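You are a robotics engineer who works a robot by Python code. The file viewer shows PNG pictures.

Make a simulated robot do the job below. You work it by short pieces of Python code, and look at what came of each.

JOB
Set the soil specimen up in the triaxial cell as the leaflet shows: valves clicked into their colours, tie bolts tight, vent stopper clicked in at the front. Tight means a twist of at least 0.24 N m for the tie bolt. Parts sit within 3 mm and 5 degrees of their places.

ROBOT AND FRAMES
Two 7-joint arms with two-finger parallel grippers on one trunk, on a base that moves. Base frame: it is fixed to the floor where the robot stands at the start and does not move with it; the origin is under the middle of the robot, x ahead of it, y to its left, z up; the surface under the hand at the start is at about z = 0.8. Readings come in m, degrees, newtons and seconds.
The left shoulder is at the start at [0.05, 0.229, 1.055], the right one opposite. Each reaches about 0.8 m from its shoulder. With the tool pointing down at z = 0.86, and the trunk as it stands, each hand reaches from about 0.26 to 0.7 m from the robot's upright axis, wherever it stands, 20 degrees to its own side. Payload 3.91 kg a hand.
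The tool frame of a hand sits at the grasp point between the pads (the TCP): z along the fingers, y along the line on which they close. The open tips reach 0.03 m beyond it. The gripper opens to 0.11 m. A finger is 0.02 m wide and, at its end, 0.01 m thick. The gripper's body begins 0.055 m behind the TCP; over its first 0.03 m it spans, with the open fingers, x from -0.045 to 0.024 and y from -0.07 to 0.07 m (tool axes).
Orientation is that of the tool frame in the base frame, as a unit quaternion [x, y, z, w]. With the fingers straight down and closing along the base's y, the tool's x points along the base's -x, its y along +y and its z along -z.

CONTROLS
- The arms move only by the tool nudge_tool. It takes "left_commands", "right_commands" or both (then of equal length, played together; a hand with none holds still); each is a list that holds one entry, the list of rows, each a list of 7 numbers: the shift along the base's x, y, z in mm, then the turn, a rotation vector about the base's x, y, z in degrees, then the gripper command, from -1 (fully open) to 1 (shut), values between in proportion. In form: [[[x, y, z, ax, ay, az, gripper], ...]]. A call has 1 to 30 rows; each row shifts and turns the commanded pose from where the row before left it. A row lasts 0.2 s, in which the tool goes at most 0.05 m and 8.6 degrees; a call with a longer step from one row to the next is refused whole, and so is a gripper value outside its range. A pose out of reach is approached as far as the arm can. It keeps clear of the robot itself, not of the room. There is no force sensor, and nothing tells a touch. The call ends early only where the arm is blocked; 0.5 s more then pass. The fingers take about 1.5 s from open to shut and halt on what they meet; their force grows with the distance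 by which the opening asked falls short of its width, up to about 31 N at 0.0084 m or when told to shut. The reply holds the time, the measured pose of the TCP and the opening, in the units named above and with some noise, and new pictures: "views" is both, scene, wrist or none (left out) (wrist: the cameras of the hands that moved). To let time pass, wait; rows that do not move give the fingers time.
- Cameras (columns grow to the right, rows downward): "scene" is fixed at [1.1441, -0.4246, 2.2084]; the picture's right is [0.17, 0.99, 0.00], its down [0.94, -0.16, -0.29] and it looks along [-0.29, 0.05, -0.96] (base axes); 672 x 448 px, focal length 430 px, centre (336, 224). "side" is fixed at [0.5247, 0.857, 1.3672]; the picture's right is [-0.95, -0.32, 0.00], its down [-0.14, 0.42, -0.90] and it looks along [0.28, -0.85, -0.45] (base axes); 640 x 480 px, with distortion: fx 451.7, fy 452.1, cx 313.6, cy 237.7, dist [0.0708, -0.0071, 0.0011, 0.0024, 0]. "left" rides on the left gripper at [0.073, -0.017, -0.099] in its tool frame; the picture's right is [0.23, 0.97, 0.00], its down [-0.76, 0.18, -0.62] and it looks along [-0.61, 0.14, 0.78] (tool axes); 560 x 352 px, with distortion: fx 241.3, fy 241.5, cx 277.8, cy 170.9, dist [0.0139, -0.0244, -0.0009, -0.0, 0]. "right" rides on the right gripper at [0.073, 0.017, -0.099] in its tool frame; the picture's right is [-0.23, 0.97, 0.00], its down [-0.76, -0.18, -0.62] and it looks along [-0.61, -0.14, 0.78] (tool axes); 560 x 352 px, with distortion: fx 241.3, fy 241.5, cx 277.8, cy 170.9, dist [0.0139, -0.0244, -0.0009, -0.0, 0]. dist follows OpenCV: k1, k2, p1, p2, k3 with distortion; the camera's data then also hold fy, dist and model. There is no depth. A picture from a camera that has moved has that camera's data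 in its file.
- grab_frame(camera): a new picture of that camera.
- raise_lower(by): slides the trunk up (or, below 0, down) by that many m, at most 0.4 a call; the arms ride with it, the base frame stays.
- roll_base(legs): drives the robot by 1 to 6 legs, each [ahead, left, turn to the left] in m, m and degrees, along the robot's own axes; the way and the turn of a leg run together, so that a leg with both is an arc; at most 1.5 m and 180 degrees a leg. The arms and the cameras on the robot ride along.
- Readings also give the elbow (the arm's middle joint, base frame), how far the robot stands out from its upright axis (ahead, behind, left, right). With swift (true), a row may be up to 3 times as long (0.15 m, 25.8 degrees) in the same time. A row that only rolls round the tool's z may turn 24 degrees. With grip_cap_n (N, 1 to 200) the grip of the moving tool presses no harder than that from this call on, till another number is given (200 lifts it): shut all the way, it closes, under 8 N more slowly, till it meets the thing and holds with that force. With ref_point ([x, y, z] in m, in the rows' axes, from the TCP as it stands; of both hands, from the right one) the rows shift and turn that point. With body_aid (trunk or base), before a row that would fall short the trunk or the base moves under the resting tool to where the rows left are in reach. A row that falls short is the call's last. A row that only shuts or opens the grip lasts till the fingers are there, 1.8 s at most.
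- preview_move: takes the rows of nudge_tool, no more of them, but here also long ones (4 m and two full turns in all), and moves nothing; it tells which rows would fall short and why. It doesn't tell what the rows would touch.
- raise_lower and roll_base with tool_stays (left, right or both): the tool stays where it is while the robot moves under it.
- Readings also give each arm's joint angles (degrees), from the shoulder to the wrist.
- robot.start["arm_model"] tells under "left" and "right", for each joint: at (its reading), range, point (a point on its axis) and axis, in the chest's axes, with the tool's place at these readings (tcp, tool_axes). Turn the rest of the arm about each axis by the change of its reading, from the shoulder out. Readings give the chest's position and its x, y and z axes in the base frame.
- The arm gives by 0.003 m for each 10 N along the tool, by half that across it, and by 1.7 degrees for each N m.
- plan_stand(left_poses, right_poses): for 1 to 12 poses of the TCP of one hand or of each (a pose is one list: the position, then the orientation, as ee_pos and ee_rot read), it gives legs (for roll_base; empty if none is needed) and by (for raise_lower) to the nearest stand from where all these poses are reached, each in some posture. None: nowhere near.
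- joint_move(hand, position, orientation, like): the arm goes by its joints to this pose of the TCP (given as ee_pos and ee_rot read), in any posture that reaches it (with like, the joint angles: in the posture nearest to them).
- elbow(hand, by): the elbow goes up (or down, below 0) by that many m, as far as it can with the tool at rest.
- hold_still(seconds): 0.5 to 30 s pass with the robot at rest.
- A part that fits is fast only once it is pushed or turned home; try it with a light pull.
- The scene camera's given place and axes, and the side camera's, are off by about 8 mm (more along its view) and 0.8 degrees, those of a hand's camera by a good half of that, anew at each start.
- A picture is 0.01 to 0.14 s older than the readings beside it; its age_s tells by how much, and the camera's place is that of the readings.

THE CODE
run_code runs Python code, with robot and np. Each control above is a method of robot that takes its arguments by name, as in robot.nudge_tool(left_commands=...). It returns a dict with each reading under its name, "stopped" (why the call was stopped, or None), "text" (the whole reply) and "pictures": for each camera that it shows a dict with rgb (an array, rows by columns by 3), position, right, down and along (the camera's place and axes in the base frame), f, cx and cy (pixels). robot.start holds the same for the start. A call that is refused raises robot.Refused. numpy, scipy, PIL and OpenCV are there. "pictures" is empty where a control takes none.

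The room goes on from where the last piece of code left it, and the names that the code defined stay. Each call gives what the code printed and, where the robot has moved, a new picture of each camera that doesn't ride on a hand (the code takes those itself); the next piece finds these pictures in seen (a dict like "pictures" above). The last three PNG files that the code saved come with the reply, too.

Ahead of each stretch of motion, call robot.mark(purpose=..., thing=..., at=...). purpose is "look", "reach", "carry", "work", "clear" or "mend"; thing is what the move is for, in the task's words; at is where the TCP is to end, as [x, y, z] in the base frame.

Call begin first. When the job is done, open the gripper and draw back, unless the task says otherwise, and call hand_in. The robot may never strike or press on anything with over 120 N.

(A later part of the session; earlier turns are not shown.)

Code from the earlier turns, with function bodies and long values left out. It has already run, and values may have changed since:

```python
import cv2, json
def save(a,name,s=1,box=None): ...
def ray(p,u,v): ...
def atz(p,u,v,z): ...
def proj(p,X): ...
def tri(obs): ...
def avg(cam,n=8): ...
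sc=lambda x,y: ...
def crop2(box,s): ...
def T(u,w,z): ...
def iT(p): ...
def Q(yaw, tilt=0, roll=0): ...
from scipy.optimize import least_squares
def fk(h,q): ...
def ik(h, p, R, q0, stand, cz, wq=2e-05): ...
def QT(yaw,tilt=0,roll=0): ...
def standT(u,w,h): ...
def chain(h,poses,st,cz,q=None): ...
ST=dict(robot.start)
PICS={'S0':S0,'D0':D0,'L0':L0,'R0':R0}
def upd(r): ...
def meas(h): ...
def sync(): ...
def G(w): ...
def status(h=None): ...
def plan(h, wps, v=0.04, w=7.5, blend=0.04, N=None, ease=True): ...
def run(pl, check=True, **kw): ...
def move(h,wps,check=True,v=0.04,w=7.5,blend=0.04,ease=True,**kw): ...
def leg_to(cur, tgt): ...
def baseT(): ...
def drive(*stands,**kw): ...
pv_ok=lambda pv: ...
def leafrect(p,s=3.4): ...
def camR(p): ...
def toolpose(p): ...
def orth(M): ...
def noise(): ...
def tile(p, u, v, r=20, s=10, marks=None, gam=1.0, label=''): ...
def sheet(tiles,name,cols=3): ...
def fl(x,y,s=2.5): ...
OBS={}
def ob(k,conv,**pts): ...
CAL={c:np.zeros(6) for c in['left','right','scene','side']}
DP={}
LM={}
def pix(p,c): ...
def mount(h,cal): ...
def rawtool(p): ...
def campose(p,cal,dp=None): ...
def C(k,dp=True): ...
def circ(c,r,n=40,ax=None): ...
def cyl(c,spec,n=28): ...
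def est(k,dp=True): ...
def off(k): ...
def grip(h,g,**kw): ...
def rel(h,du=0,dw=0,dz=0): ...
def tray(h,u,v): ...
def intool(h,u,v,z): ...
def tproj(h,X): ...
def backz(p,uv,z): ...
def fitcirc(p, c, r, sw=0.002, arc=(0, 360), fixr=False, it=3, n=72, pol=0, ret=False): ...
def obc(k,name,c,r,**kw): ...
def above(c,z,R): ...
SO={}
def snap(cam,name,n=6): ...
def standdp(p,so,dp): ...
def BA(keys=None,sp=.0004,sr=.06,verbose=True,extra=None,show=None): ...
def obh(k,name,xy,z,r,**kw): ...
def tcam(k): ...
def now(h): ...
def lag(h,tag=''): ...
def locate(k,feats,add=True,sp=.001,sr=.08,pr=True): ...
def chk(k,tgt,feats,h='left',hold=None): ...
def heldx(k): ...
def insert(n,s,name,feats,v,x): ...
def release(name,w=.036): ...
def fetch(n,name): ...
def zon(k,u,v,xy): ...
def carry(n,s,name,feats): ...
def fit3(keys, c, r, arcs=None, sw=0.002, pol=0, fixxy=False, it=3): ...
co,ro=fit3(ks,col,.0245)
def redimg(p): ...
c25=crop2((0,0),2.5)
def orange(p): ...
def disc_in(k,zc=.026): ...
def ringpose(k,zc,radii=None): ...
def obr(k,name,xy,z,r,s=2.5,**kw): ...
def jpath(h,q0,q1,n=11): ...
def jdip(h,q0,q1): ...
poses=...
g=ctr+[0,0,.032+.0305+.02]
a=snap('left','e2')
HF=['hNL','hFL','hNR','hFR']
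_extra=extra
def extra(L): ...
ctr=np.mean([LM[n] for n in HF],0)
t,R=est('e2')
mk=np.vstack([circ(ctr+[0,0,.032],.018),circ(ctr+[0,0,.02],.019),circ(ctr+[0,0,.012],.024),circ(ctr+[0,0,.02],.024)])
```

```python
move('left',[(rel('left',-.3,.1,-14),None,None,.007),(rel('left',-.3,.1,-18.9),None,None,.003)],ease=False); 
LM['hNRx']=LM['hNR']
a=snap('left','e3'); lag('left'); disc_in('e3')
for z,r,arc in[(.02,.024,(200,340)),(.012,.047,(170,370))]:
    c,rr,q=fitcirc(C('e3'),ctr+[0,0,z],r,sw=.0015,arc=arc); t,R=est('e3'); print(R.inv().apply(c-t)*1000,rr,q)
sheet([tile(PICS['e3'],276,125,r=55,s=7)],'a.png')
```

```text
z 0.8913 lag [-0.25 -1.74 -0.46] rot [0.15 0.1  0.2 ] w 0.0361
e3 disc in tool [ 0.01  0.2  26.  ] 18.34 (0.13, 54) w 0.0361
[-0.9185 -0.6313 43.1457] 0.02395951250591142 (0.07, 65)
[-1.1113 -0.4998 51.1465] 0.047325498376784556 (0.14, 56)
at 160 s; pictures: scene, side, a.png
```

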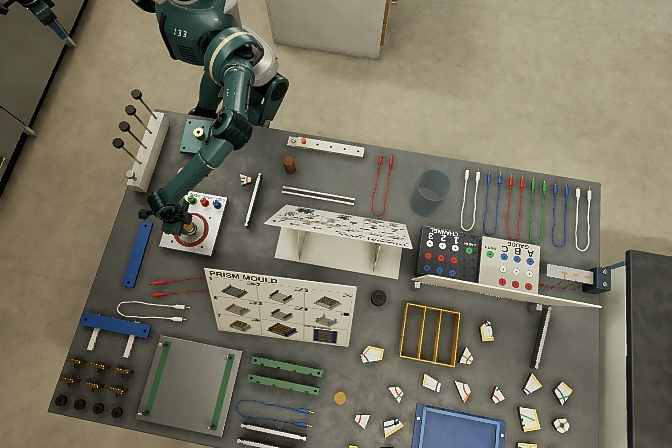

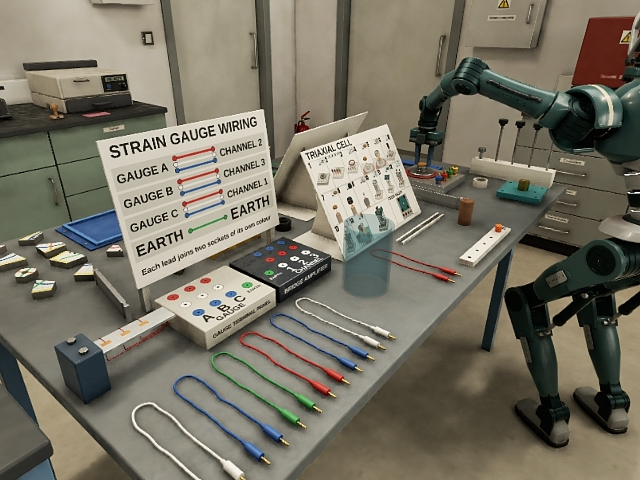

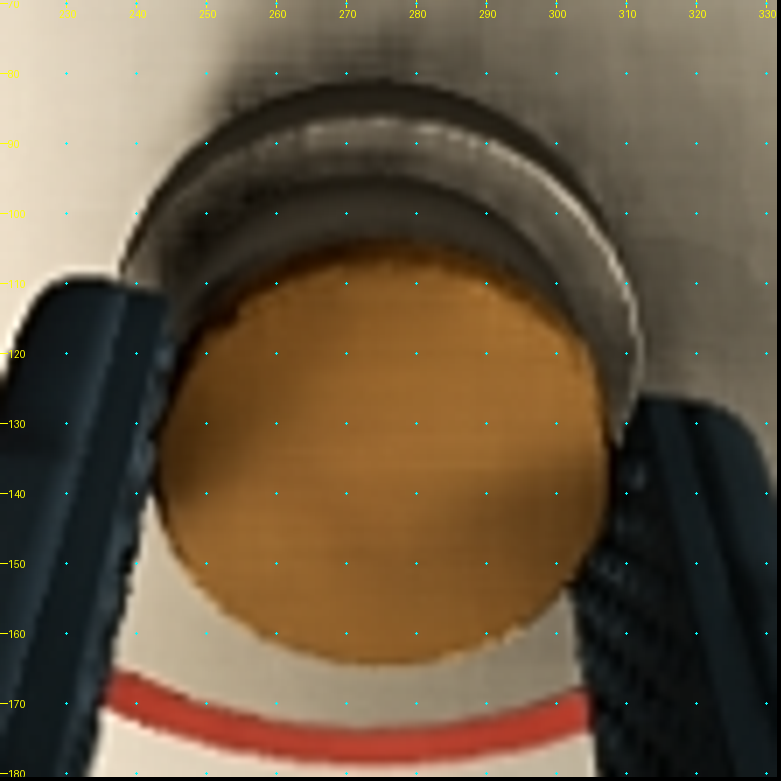

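```python
def track(k,ref,names,hw=7,sr=5):
    # template match landmarks (horizontal patches) from picture ref into k
    O={}
    for n in names:
        X=LM[n]; s=.0003; gx=np.arange(-hw,hw+1)*s*2; 
        def patch(p,m):
            gx=np.arange(-m,m+1)*s; A,B=np.meshgrid(gx,gx); uv=proj(p,X+np.c_[A.ravel(),B.ravel(),0*A.ravel()]).reshape(*A.shape,2).astype(np.float32)
            if uv.min()<0 or uv[...,0].max()>559 or uv[...,1].max()>351: return None
            return cv2.remap(p['rgb'].astype(np.float32),uv[...,0],uv[...,1],cv2.INTER_CUBIC)
        m=hw*2; a=patch(C(ref),m); b=patch(C(k),m+sr*2)
        if a is None or b is None: continue
        r=cv2.matchTemplate(b,a,cv2.TM_CCOEFF_NORMED); j,i=np.unravel_index(r.argmax(),r.shape)
        if r.max()<.75 or min(i,j)==0 or max(i,j)==r.shape[0]-1: continue
        di=.5*(r[j,i-1]-r[j,i+1])/(r[j,i-1]-2*r[j,i]+r[j,i+1]); dj=.5*(r[j-1,i]-r[j+1,i])/(r[j-1,i]-2*r[j,i]+r[j+1,i])
        O[n]=tuple(proj(C(k),X+np.array([i+di-sr*2,j+dj-sr*2,0])*s)[0])
    return O
def solve(k,O,sp=.001,sr=.08,add=False):
    p=PICS[k]; d0=standdp(p,SO.get(p['stand'],np.zeros(3)),np.zeros(6)); X=np.array([LM[n] for n in O]); uv=np.array(list(O.values()))
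    def f(x):
        t,R=campose(p,CAL[p['cam']],d0+x); return np.r_[(pix(p,(X-t)@R)-uv).ravel()/.2,x[:3]/sp,x[3:]/np.radians(sr)]
    s=least_squares(f,np.zeros(6),x_scale=1e-3,loss='soft_l1'); DP[k]=d0+s.x
    if add: OBS.setdefault(k,{}).update(O)
    print(k,list(O),'dp',(iT(s.x[:3])*1000).round(2),'res',abs(s.fun[:-6]*.2).max().round(2),'true-cmd',(iT(off(k))*1000).round(2)); return est(k)
VL=['vY','vG','vR','vB','hNR','bNR']
t,R=solve('e3',track('e3','e2',VL,hw=5)); print('centre in tool',R.inv().apply(ctr+[0,0,.032]-t)*1000)
for z,r,arc in[(.02,.024,(200,340)),(.012,.047,(170,370))]:
    c,rr,q=fitcirc(C('e3'),ctr+[0,0,z],r,sw=.0015,arc=arc); print(R.inv().apply(c-t)*1000,iT(c-ctr)*1000,rr,q)
```

```text
e3 ['vY', 'vG', 'vR', 'bNR'] dp [-0.87  1.36  0.63] res 0.11 true-cmd [-0.83 -0.62  0.17]
centre in tool [-0.4807 -0.8751 31.7719]
[-1.2404 -0.5647 43.7745] [-0.3339  0.7913 20.    ] 0.024068970207867853 (0.07, 65)
[-1.4241 -0.4375 51.7753] [-0.4749  0.9967 12.    ] 0.04753331118574926 (0.13, 56)
at 160 s; pictures: none, as the robot has not moved
```

```python
move('left',[(rel('left',.8,.3,1.2),None,None)])
snap('left','e4'); t,R=solve('e4',track('e4','e2',VL,hw=5)); print('centre in tool',R.inv().apply(ctr+[0,0,.0334]-t)*1000); disc_in('e4')
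for z,r,arc in[(.0214,.024,(200,340)),(.0134,.047,(170,370))]:
    c,rr,q=fitcirc(C('e4'),ctr+[0,0,z],r,sw=.0015,arc=arc); print(R.inv().apply(c-t)*1000,iT(c-ctr)*1000,rr,q)
```

```text
e4 ['vY', 'vG', 'bNR'] dp [-1.12  1.69  0.79] res 0.03 true-cmd [-1.98 -0.7  -0.6 ]
centre in tool [-0.3088 -1.181  30.804 ]
e4 disc in tool [ 0.02  0.19 26.  ] 18.34 (0.13, 55) w 0.0361
[-0.414  -0.7245 42.8042] [-0.46    0.1162 21.4   ] 0.023762637825585357 (0.08, 69)
[-0.6716 -0.5774 50.8046] [-0.6109  0.3823 13.4   ] 0.04705708338870737 (0.12, 56)
at 160 s; pictures: scene, side
```

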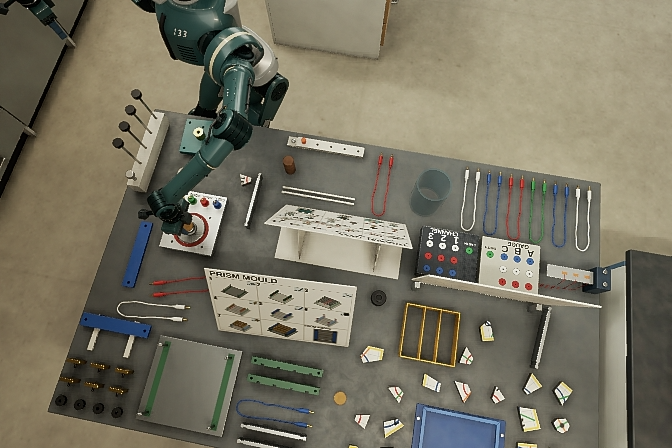

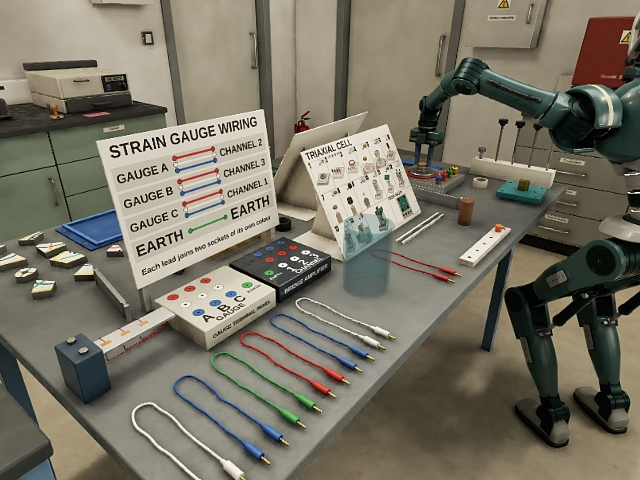

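```python
def pedchk(k):
    snap('left',k); t,R=solve(k,track(k,'e2',VL,hw=5)); print('centre in tool',R.inv().apply(ctr+[0,0,.0334]-t)*1000)
    c,rr,q=fitcirc(C(k),ctr+[0,0,.0214],.024,sw=.0015,arc=(200,340)); v=R.inv().apply(c-t)*1000; print(v,rr,q); return v
move('left',[(rel('left',1.1,.3,.3),None,None)]); v=pedchk('e5'); status('left')
```

```text
e5 ['vY', 'vG', 'vR', 'vB', 'bNR'] dp [-1.36  0.61 -0.3 ] res 0.1 true-cmd [-0.65 -0.77  0.3 ]
centre in tool [-0.0683  1.2319 31.9994]
[-0.258   1.3605 43.9999] 0.023919395267366035 (0.08, 67)
left T [ 0.9074 -0.5722  0.892 ] meas-cmd mm [-1.9 -0.8 -1.3] rot [0.07 0.09 0.4 ] w 0.0361 q [-56. 130.  29.  80. -60.  64. -43.] elb [ 0.71 -0.39  1.21]
t 161.0 base [ 0.2514 -0.6188] -36.2 chest z 1.1044 stopped None
at 161 s; pictures: scene, side
```

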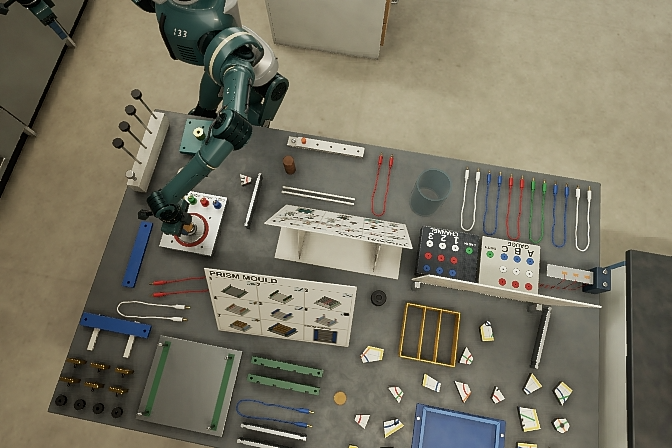

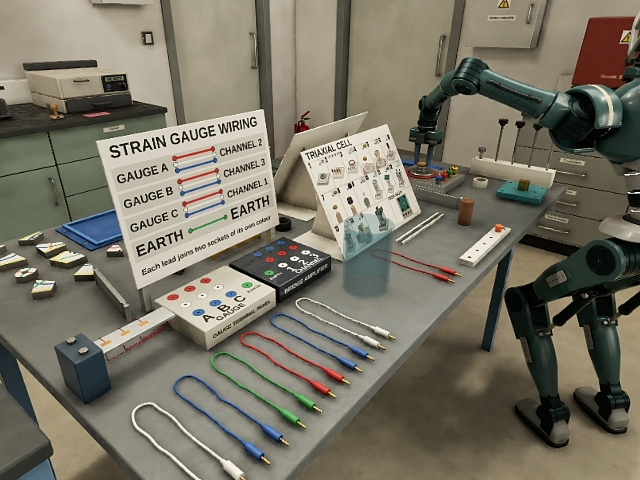

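```python
for k in['syel','sgrn']: pass
ks=['sgrn','syel','k6','k8','e2','e3','e5']
print('ctr',iT(ctr))
arcs=[(0,360),(0,360),(0,360),(0,360),(200,340)]
pc,pr_=fit3(ks[:5],ctr+[0,0,.0325],.018,arcs=arcs,sw=.0012,pol=-1)
arcs=[(160,330),(160,330),(-60,160),(-60,160),(190,350),(200,340),(200,340)]
sc_,sr_=fit3(ks,ctr+[0,0,.021],.0238,arcs=arcs,sw=.0012,pol=-1)
plc,plr=fit3(ks,ctr+[0,0,.013],.047,sw=.0012,pol=-1)
print(iT(pc-ctr)*1000,iT(sc_-ctr)*1000,iT(plc-ctr)*1000)
```

```text
ctr [ 0.9074 -0.5721  0.8282]
[ 0.9075 -0.5719  0.8596] r 17.59 med 0.16 233 351
[ 0.9071 -0.5714  0.8479] r 23.87 med 0.12 379 463
[ 0.907  -0.5714  0.8398] r 47.34 med 0.26 246 455
[ 0.1448  0.154  31.4599] [-0.3     0.6413 19.6954] [-0.3666  0.6799 11.6009]
at 161 s; pictures: none, as the robot has not moved
```

```python
CTR=ctr+T(-.25,.5,0)/1000
_plan=plan
def move(h,wps,check=True,v=0.04,w=7.5,blend=0.04,ease=True,settle=2,**kw):
    rows,end=_plan(h,wps,v,w,blend,ease=ease); rows=rows+[[0,0,0,0,0,0,end[2]]]*settle
    return run({h:(rows,end)},check,**kw)
move('left',[(rel('left',-1.25,.4,-1),None,None),(rel('left',-1.25,.4,-3.1),None,None,.002)],ease=False)
snap('left','e6'); t,R=solve('e6',track('e6','e2',VL,hw=5)); v=R.inv().apply(CTR+[0,0,.032]-t)*1000; print(v)
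if abs(v[0]+.15)<.5 and abs(v[1]-.18)<.5:
    robot.mark(purpose='clear',thing='porous disc',at=list(rel('left',dz=30)))
    grip('left',G(.046)); a=snap('left','e7'); t,R=solve('e7',track('e7','e2',VL,hw=5))
    c,rr,q=fitcirc(orange(C('e7')),CTR+[0,0,.037],.0185,pol=-1); print('disc off',iT(c-CTR)*1000,rr,q)
    sheet([tile(PICS['e7'],276,125,r=55,s=7)],'a.png')
```

```text
e6 ['vY', 'vG', 'vR', 'hNR', 'bNR'] dp [-1.69  0.27  0.04] res 0.29 true-cmd [-0.72 -0.44 -0.09]
[ 0.1265  0.1672 29.911 ]
width 0.0463 None
e7 ['vY', 'vG', 'vR', 'hNR', 'bNR'] dp [-1.66  0.3   0.1 ] res 0.19 true-cmd [-0.77 -0.34 -0.14]
disc off [ 0.1123 -0.4743 37.    ] 0.018113382447394164 (0.12, 58)
at 163 s; pictures: scene, side, a.png
```

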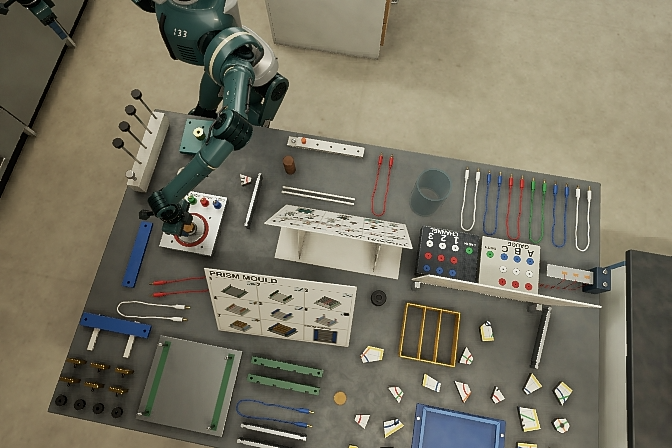

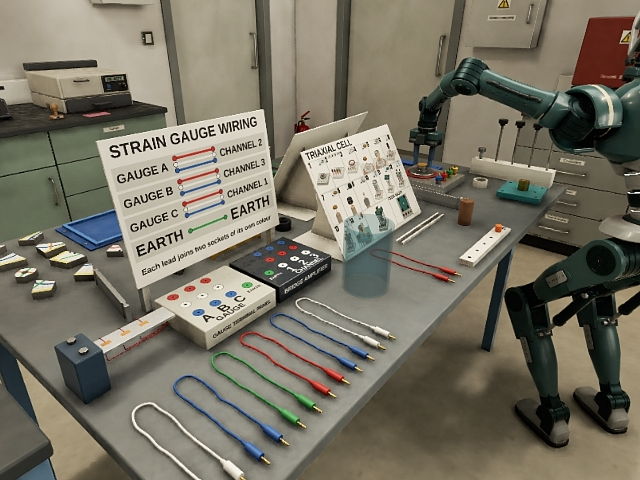

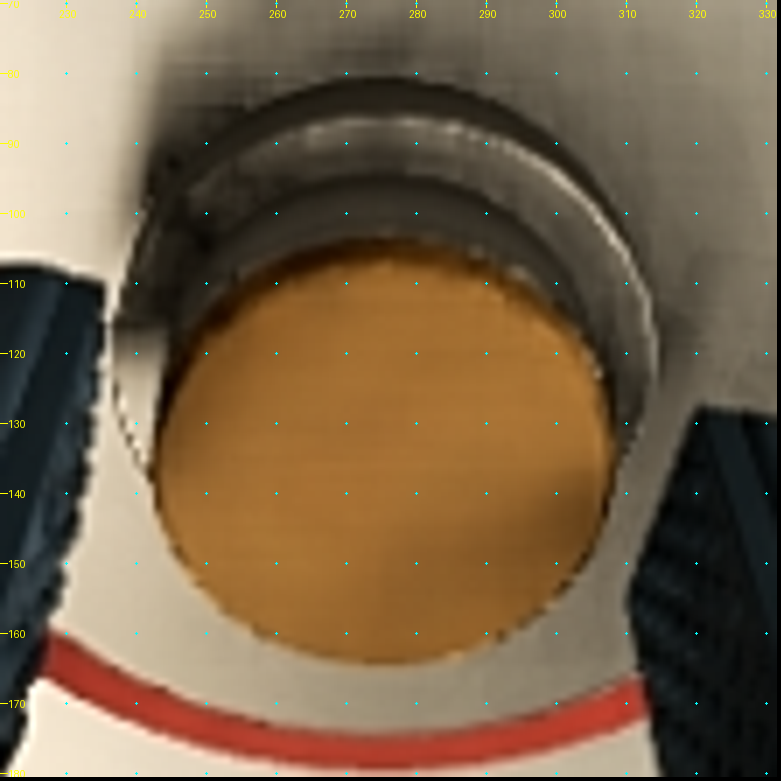

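```python
PICS['e2']['ps']=3; solve('e6',track('e6','e2',VL,hw=5),add=True); del OBS['e6']['hNR']
BA(sp=.0007,extra=extra,verbose=False); ctr=np.mean([LM[n] for n in HF],0); CTR=ctr+T(-.25,.5,0)/1000
OFF=off('e6'); print(iT(OFF),iT(CTR))
co,ro=fit3(['sgrn','syel'],co,.0243); 
g=np.r_[co[:2],.838]-OFF
robot.mark(purpose='reach',thing='collar',at=list(g))
move('left',[(rel('left',dz=40),None,None,.02),(T(.80,-.615,.935),QT(105),G(.06)),(g+[0,0,.045],QT(120),G(.066),.03)]); status('left')
a=snap('left','f1'); c,rr,q=fitcirc(C('f1'),co,.0243,pol=-1); c2,rr2,q2=fitcirc(C('f1'),co,.0192,pol=1); print(iT(c),rr,q,iT(c2),rr2,q2,iT(off('f1')))
save(a['rgb'],'a.png',2.5)
```

```text
e6 ['vY', 'vG', 'vR', 'hNR', 'bNR'] dp [-1.68  0.27  0.06] res 0.27 true-cmd [-0.71 -0.45 -0.07]
R0 rms 0.41 (array([0.7, 0. , 0.5]), array([ 0.01, -0.04, -0.03])) [('yel', [1.3, 0.8])]
c1 rms 0.65 (array([-0.7, -0.3, -0.5]), array([ 0.01,  0.04, -0.03])) [('spec', [2.2, 0.1])]
[-0.0003 -0.0006  0.0001] [ 0.9075 -0.5715  0.8282]
[ 0.711  -0.6536  0.8265] r 24.40 med 0.07 140 144
left T [ 0.7108 -0.6533  0.8829] meas-cmd mm [-0.5 -0.4  0. ] rot [-0.08 -0.22 -0.08] w 0.0659 q [-48. 138.  30. 120. -74.  52.  32.] elb [ 0.7  -0.41  1.25]
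t 165.3 base [ 0.2514 -0.6188] -36.2 chest z 1.104 stopped None
[ 0.7107 -0.6538  0.8265] 0.024330054142710073 (0.07, 71) [ 0.711  -0.6541  0.8265] 0.019159678964710714 (0.11, 58) [-0.0011 -0.     -0.0005]
at 165 s; pictures: scene, side, a.png
```

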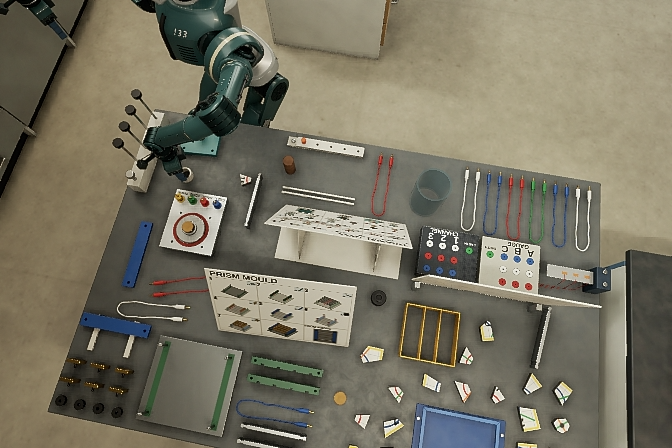

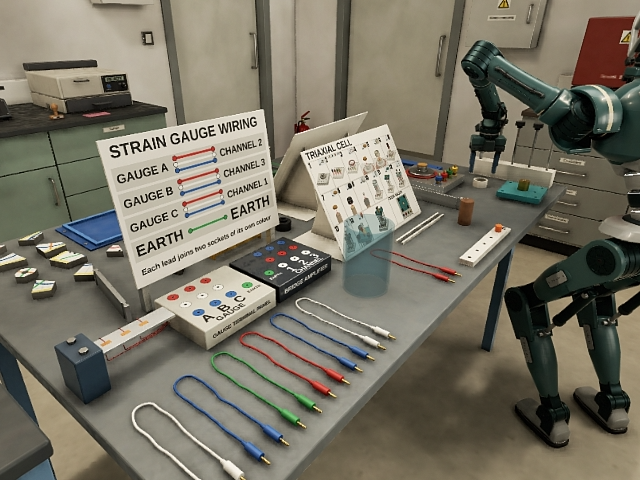

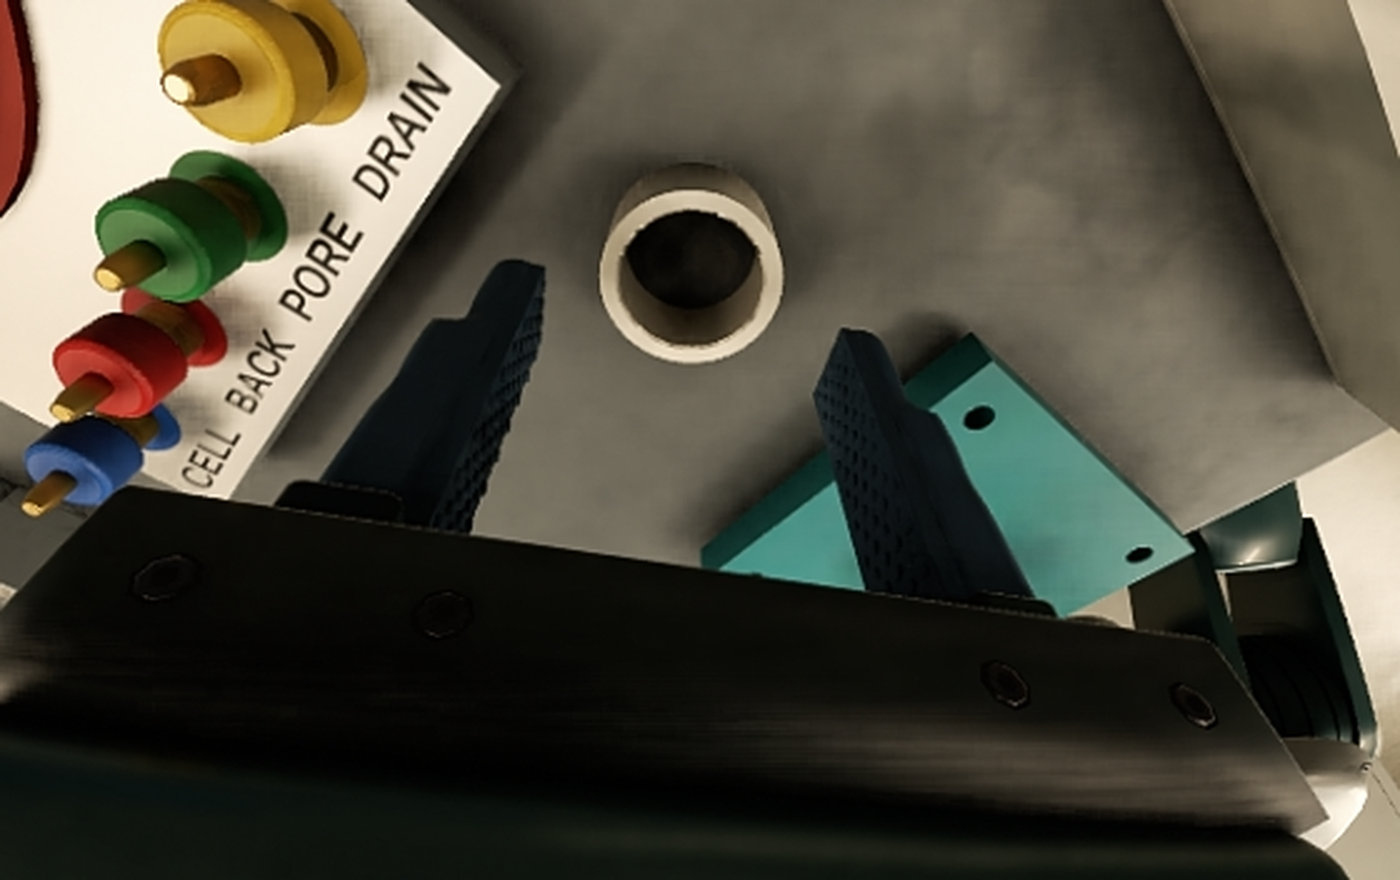

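```python
g=np.r_[c[:2],.838]-off('f1')
move('left',[(g+[0,0,.01],None,G(.06),.018),(g,None,None,.008)],settle=0); status('left')
grip('left',1.,grip_cap_n=15)
def collar_in(k,z=.0115):
    c,rr,q=fitcirc(tcam(k),[0,0,z],.0243,sw=.002,pol=-1); c2,rr2,q2=fitcirc(tcam(k),[0,0,z],.0192,sw=.0015,pol=1); print(k,'collar',(c*1000).round(2),round(rr*1000,2),q,(c2*1000).round(2),round(rr2*1000,2),q2,ST['left_gripper_width']); return c
snap('left','f2'); collar_in('f2')
# collar bottom is 38.5 mm below the TCP; disc top is 37 mm above the base
g=CTR+[0,0,.037+.0385+.008]-OFF
robot.mark(purpose='carry',thing='collar',at=list(CTR+[0,0,.0585]))
move('left',[(rel('left',dz=20),None,None,.012),(rel('left',10,5,90),QT(112),None,.03),(g+T(-.03,-.01,.035),QT(92),None),(g,QT(90),None,.015)],settle=3); status('left')
snap('left','f3'); cc=collar_in('f3'); t,R=solve('f3',track('f3','e2',VL,hw=5)); v=R.inv().apply(CTR+[0,0,.037]-t)*1000; print(v)
sheet([tile(PICS[k],276,135,r=65,s=5) for k in('f2','f3')],'a.png')
```

```text
left T [ 0.711  -0.6555  0.8372] meas-cmd mm [-0.8 -1.7 -1.3] rot [-0.04 -0.11  0.08] w 0.0596 q [-55. 140.  28. 118. -79.  46.  35.] elb [ 0.71 -0.43  1.23]
t 166.6 base [ 0.2514 -0.6188] -36.2 chest z 1.104 stopped None
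width 0.047 None
f2 collar [-0.75 -0.29 11.5 ] 24.33 (0.06, 62) [-0.13 -0.35 11.5 ] 19.16 (0.07, 65) 0.047
left T [ 0.906  -0.5712  0.9108] meas-cmd mm [-1.8 -0.3 -0.8] rot [0.23 0.12 0.4 ] w 0.047 q [-55. 128.  34.  80. -64.  68. -41.] elb [ 0.7  -0.37  1.2 ]
t 171.1 base [ 0.2514 -0.6188] -36.2 chest z 1.1058 stopped None
f3 collar [-0.68 -0.32 11.5 ] 24.31 (0.08, 42) [-0.09 -0.34 11.5 ] 19.16 (0.1, 59) 0.047
f3 ['vY', 'vG', 'vR', 'hNR', 'bNR'] dp [0.45 0.21 0.22] res 0.17 true-cmd [-1.23 -0.22  0.61]
[ 0.4961 -0.902  46.9696]
at 171 s; pictures: scene, side, a.png
```

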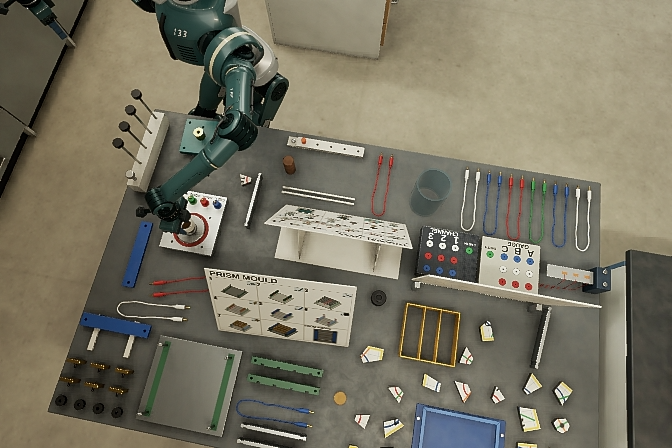

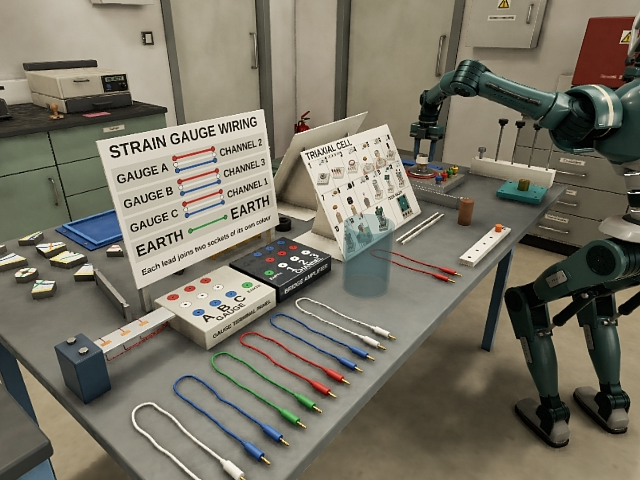

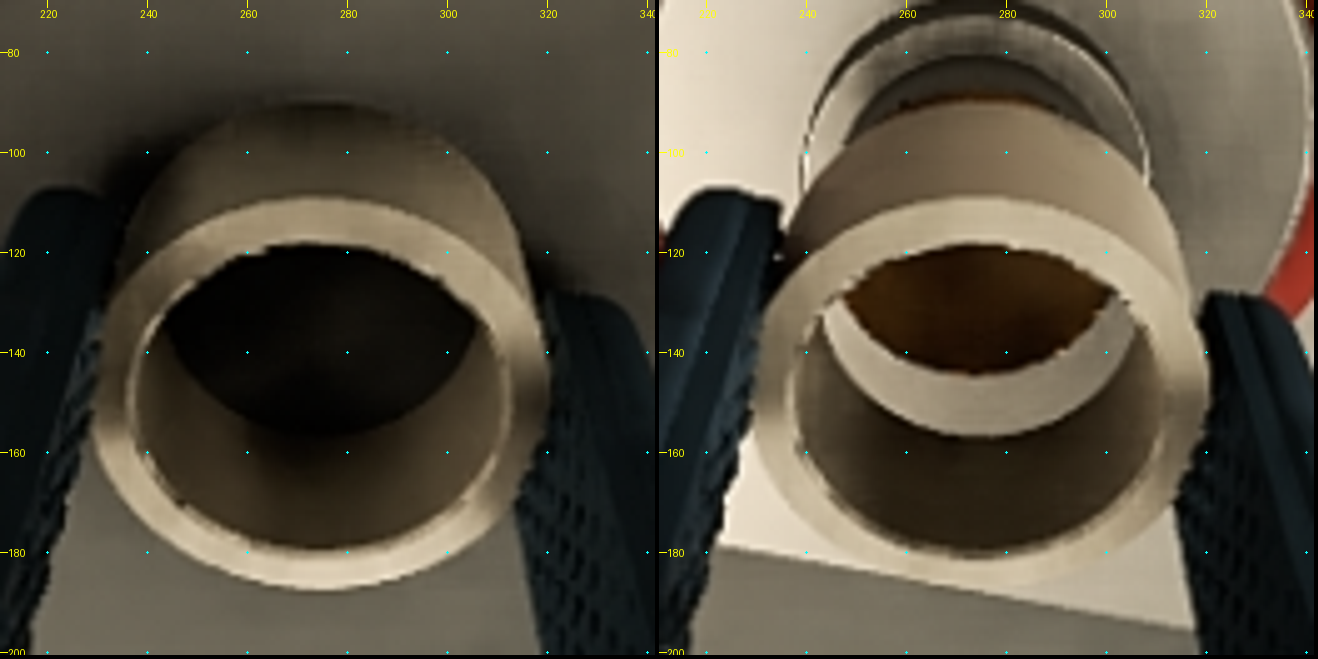

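```python
A=(160+20-50,160+20+70)  # arcs in tool frame are given relative to TH
cb,rb,q=fitcirc(tcam('f3'),[-.0004,-.0003,.0385],.0193,arc=(140,250),fixr=True,sw=.0015); print('collar bottom',cb*1000,q)
cdv,rb,q=fitcirc(tcam('f3'),[.0007,-.0009,.047],.0184,arc=(150,245),fixr=True,sw=.0015); print('disc',cdv*1000,q)
move('left',[(rel('left',.65,-1.0,-4),None,None,.003),(rel('left',.65,-1.0,-13.5),None,None,.003)],ease=False)
snap('left','f4'); t,R=solve('f4',track('f4','e2',VL,hw=5)); v=R.inv().apply(CTR+[0,0,.037]-t)*1000; print(v); collar_in('f4')
sheet([tile(PICS[k],276,135,r=65,s=5,gam=.7) for k in('f3','f4')],'a.png')
```

```text
collar bottom [-2.9641  0.1835 38.5   ] (0.04, 72)
disc [-0.077  -1.4283 47.    ] (0.08, 68)
f4 ['vY', 'vG', 'vR', 'hNR', 'bNR'] dp [ 1.01  1.   -0.56] res 0.25 true-cmd [-1.16  0.07  0.91]
[-0.2653 -0.2375 33.7766]
f4 collar [-0.04 -0.32 11.5 ] 23.78 (0.17, 47) [-0.07 -0.35 11.5 ] 19.17 (0.1, 63) 0.047
at 173 s; pictures: scene, side, a.png
```

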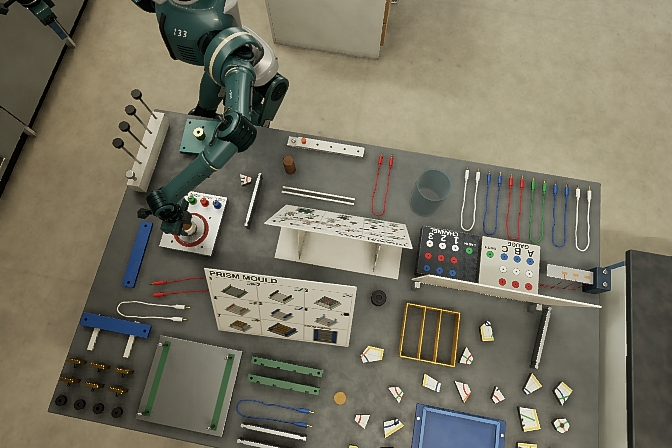

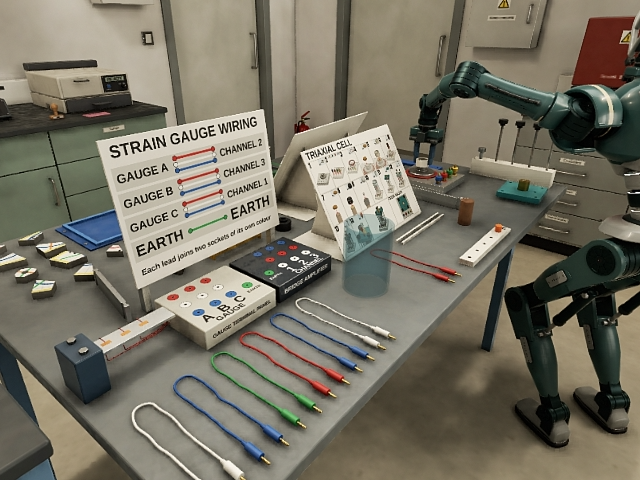

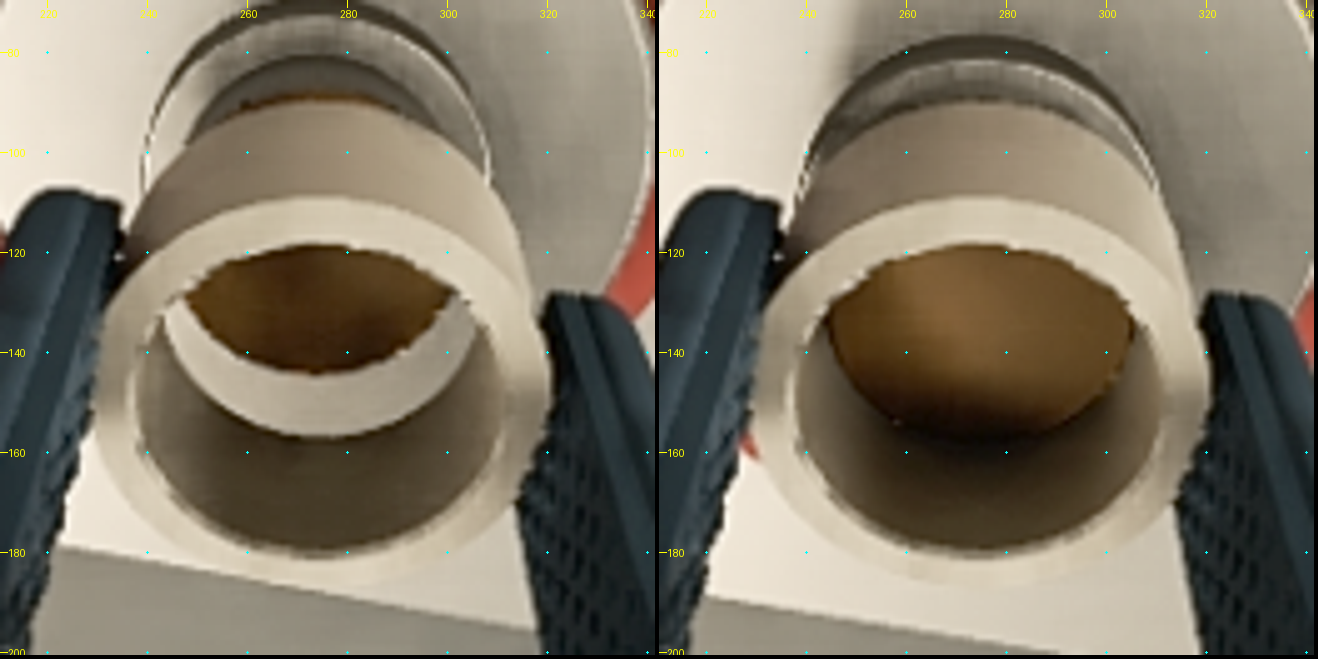

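```python
def cchk(k,dz=.037):
    snap('left',k,4); t,R=solve(k,track(k,'e2',VL,hw=5)); v=R.inv().apply(CTR+[0,0,dz]-t)*1000; print(v); return v
move('left',[(rel('left',0,0,-6),None,None,.002)],ease=False); v=cchk('f5')
if v[2]<28.8:
    move('left',[(rel('left',0,0,-8),None,None,.002)],ease=False); v=cchk('f6')
collar_in('f5')
sheet([tile(PICS[k],276,135,r=65,s=5,gam=.7) for k in('f5','f6') if k in PICS],'a.png')
```

```text
f5 ['vY', 'vG', 'vR', 'hNR', 'bNR'] dp [0.88 0.78 0.28] res 0.4 true-cmd [-0.1  -0.65  0.87]
[-1.0062  0.7785 27.7386]
f6 ['vY', 'vG', 'hNR', 'bNR'] dp [0.09 1.16 1.82] res 0.53 true-cmd [-1.11 -0.56  1.92]
[-0.9485 -0.1238 20.7823]
f5 collar [-0.69 -0.3  11.5 ] 24.31 (0.09, 42) [-0.06 -0.35 11.5 ] 19.17 (0.1, 63) 0.047
at 175 s; pictures: scene, side, a.png
```

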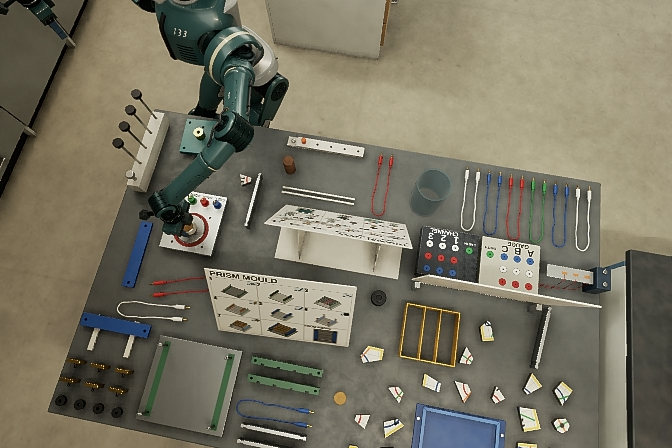

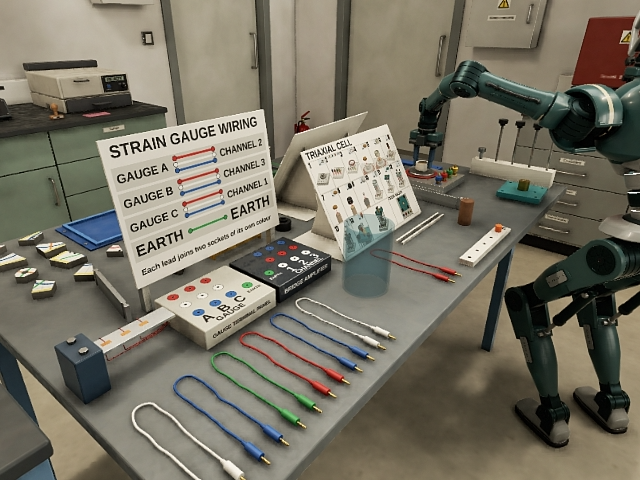

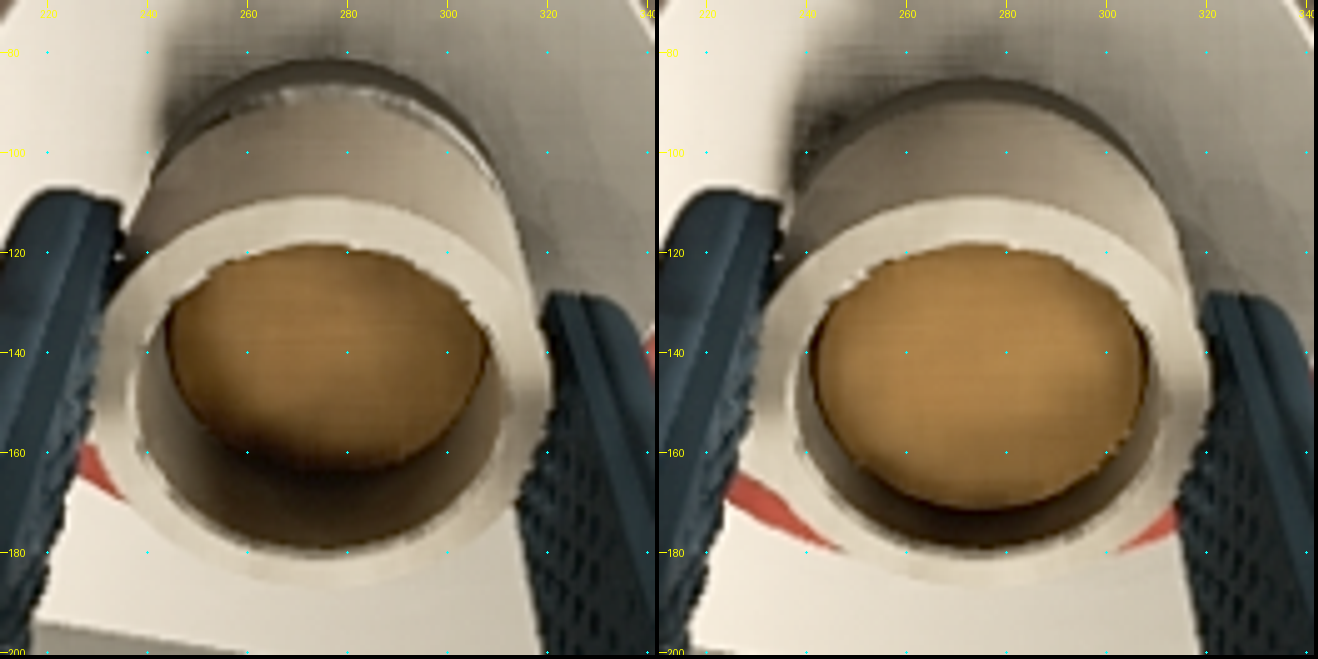

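```python
robot.mark(purpose='clear',thing='collar',at=list(rel('left',dz=50)))
move('left',[(rel('left',0,0,.8),None,None)],settle=0); grip('left',G(.06))
snap('left','f7'); t,R=solve('f7',track('f7','e2',VL,hw=5))
c,rr,q=fitcirc(C('f7'),CTR+[0,0,.0465],.0192,pol=1); print('collar off',iT(c-CTR)*1000,rr,q)
sp_=LM['spec'].copy(); print(iT(sp_))
for yaw in(90,120,150):
    wp=[(rel('left',dz=45),None,None,.02),(T(.78,-.46,.965),QT(90+(yaw-90)/2),G(.056)),(np.r_[sp_[:2],.94],QT(yaw),None,.035),(np.r_[sp_[:2],.88],None,None,.02)]
    move('left',wp,check='only')
```

```text
width 0.06 None
f7 ['vY', 'vG', 'vR', 'hNR', 'bNR'] dp [0.51 0.48 0.73] res 0.43 true-cmd [-1.07  0.33  0.33]
collar off [ 0.4141 -0.9587 46.5   ] 0.019071841170963656 (0.05, 59)
[ 0.6235 -0.2905  0.8746]
every row is in reach
every row is in reach
every row is in reach
at 176 s; pictures: scene, side
```

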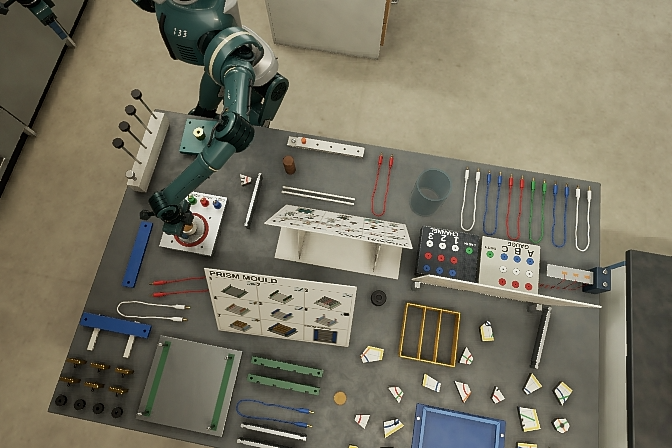

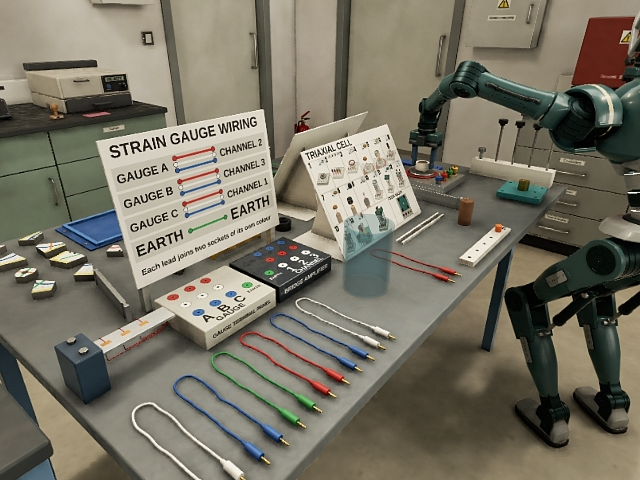

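```python
robot.mark(purpose='reach',thing='soil specimen',at=list(np.r_[sp_[:2],.88]))
move('left',[(rel('left',dz=45),None,None,.02),(T(.78,-.46,.965),QT(90),G(.056)),(np.r_[sp_[:2],.945]+T(.02,-.02,0),QT(90),None,.035),(np.r_[sp_[:2],.925],None,None,.02)],settle=3); status('left')
a=snap('left','g1'); c,rr,q=fitcirc(C('g1'),sp_,.018,sw=.004); print(iT(c),rr,q,iT(off('g1')))
save(a['rgb'],'a.png',2.5)
```

```text
left T [ 0.6225 -0.2911  0.9273] meas-cmd mm [-1.  -0.6  2.3] rot [ 0.09 -0.07 -0.01] w 0.0566 q [-63.  36.  86. 137. -96. 114. -62.] elb [ 0.37 -0.18  0.99]
t 180.2 base [ 0.2514 -0.6188] -36.2 chest z 1.1048 stopped None
[ 0.6213 -0.2911  0.8746] 0.018746404017054345 (0.12, 52) [-0.0021 -0.0003  0.0002]
at 180 s; pictures: scene, side, a.png
```

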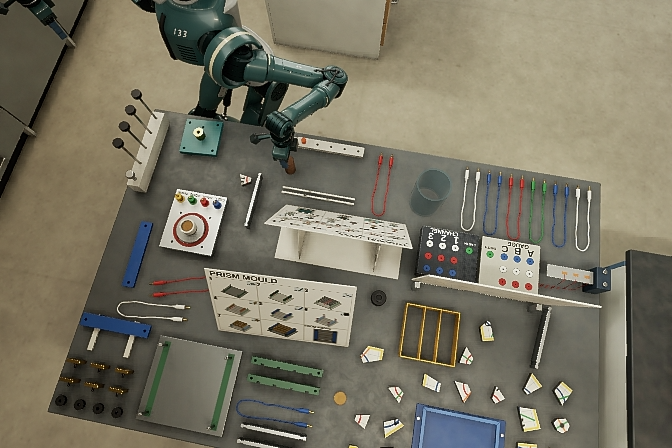

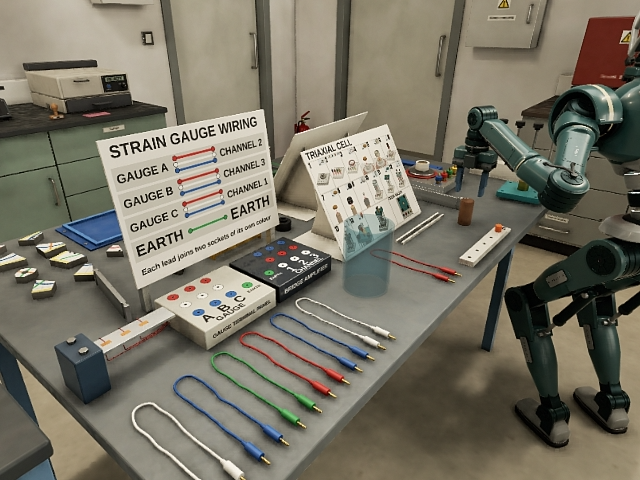

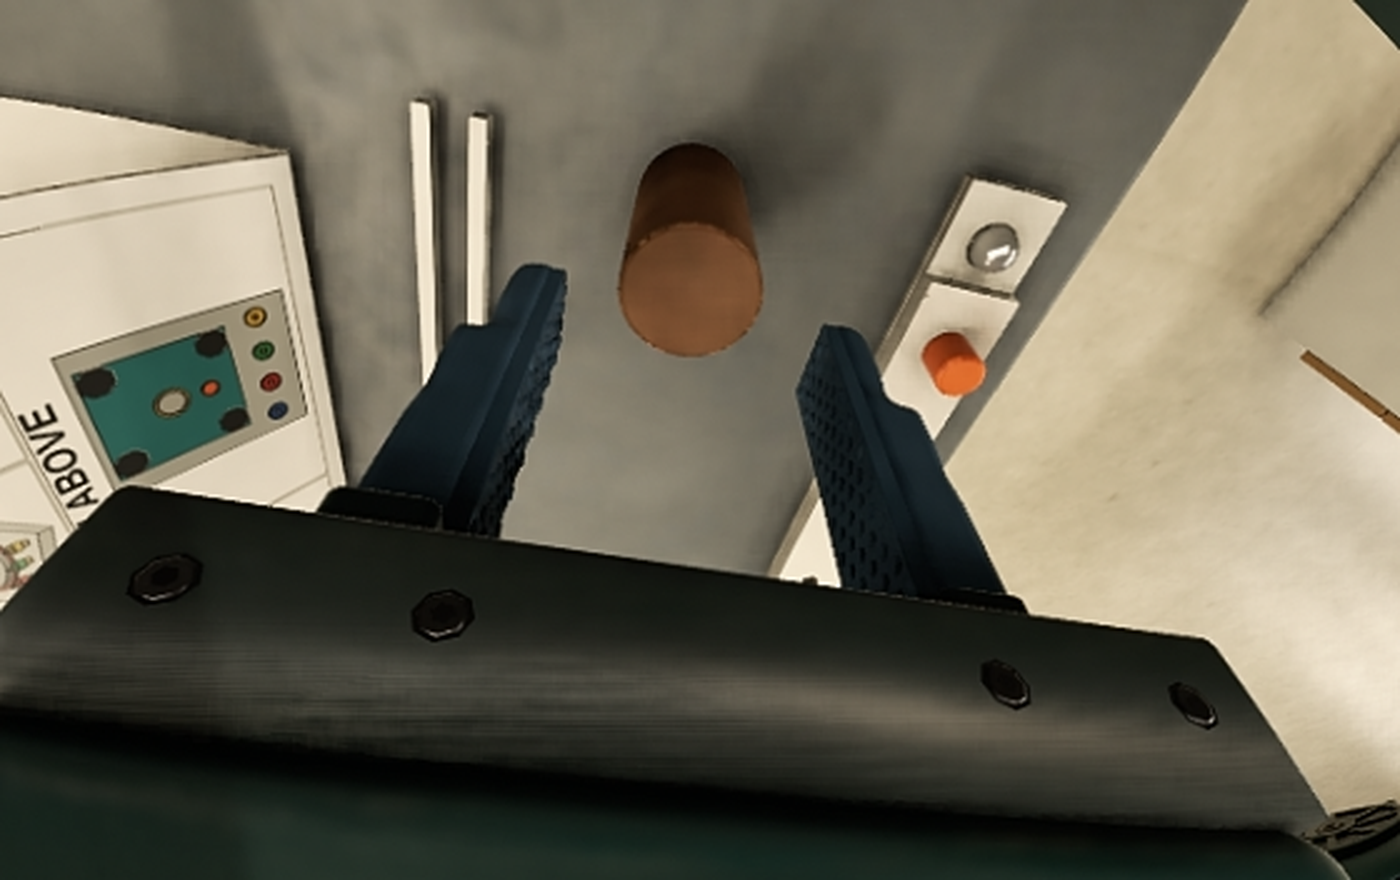

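```python
ob('g1',c25,ball=(993,248),stop=(959,372),spec=c25.__call__ and (691,289),fy=(254,317),fg=(263,350),fr=(271,382),fb=(278,410))
g=np.r_[c[:2],.878]-off('g1')
move('left',[(g+[0,0,.012],None,G(.052),.018),(g,None,None,.008)],settle=2); status('left')
def spec_in(k,z=.0025):
    c,rr,q=fitcirc(tcam(k),[0,0,z],.0187,sw=.003); cb,rb,qb=fitcirc(tcam(k),[c[0],c[1],.078],.0188,sw=.003,arc=(-40,80),fixr=True); print(k,'spec top',(c*1000).round(2),round(rr*1000,2),q,'bottom',(cb*1000).round(2),qb,ST['left_gripper_width']); return c,cb
snap('left','g2'); spec_in('g2')
sheet([tile(PICS['g2'],276,135,r=70,s=6,gam=.7)],'a.png')
```

```text
left T [ 0.623  -0.2914  0.8773] meas-cmd mm [-0.3 -0.5 -0.5] rot [0.16 0.03 0.06] w 0.0516 q [ -63.   32.   76.  137. -106.  107.  -65.] elb [ 0.35 -0.19  0.99]
t 181.7 base [ 0.2514 -0.6188] -36.2 chest z 1.1048 stopped None
g2 spec top [-0.56  0.42  2.5 ] 18.77 (0.15, 50) bottom [-0.34  0.36 78.  ] (0.06, 71) 0.0516
at 182 s; pictures: scene, side, a.png
```

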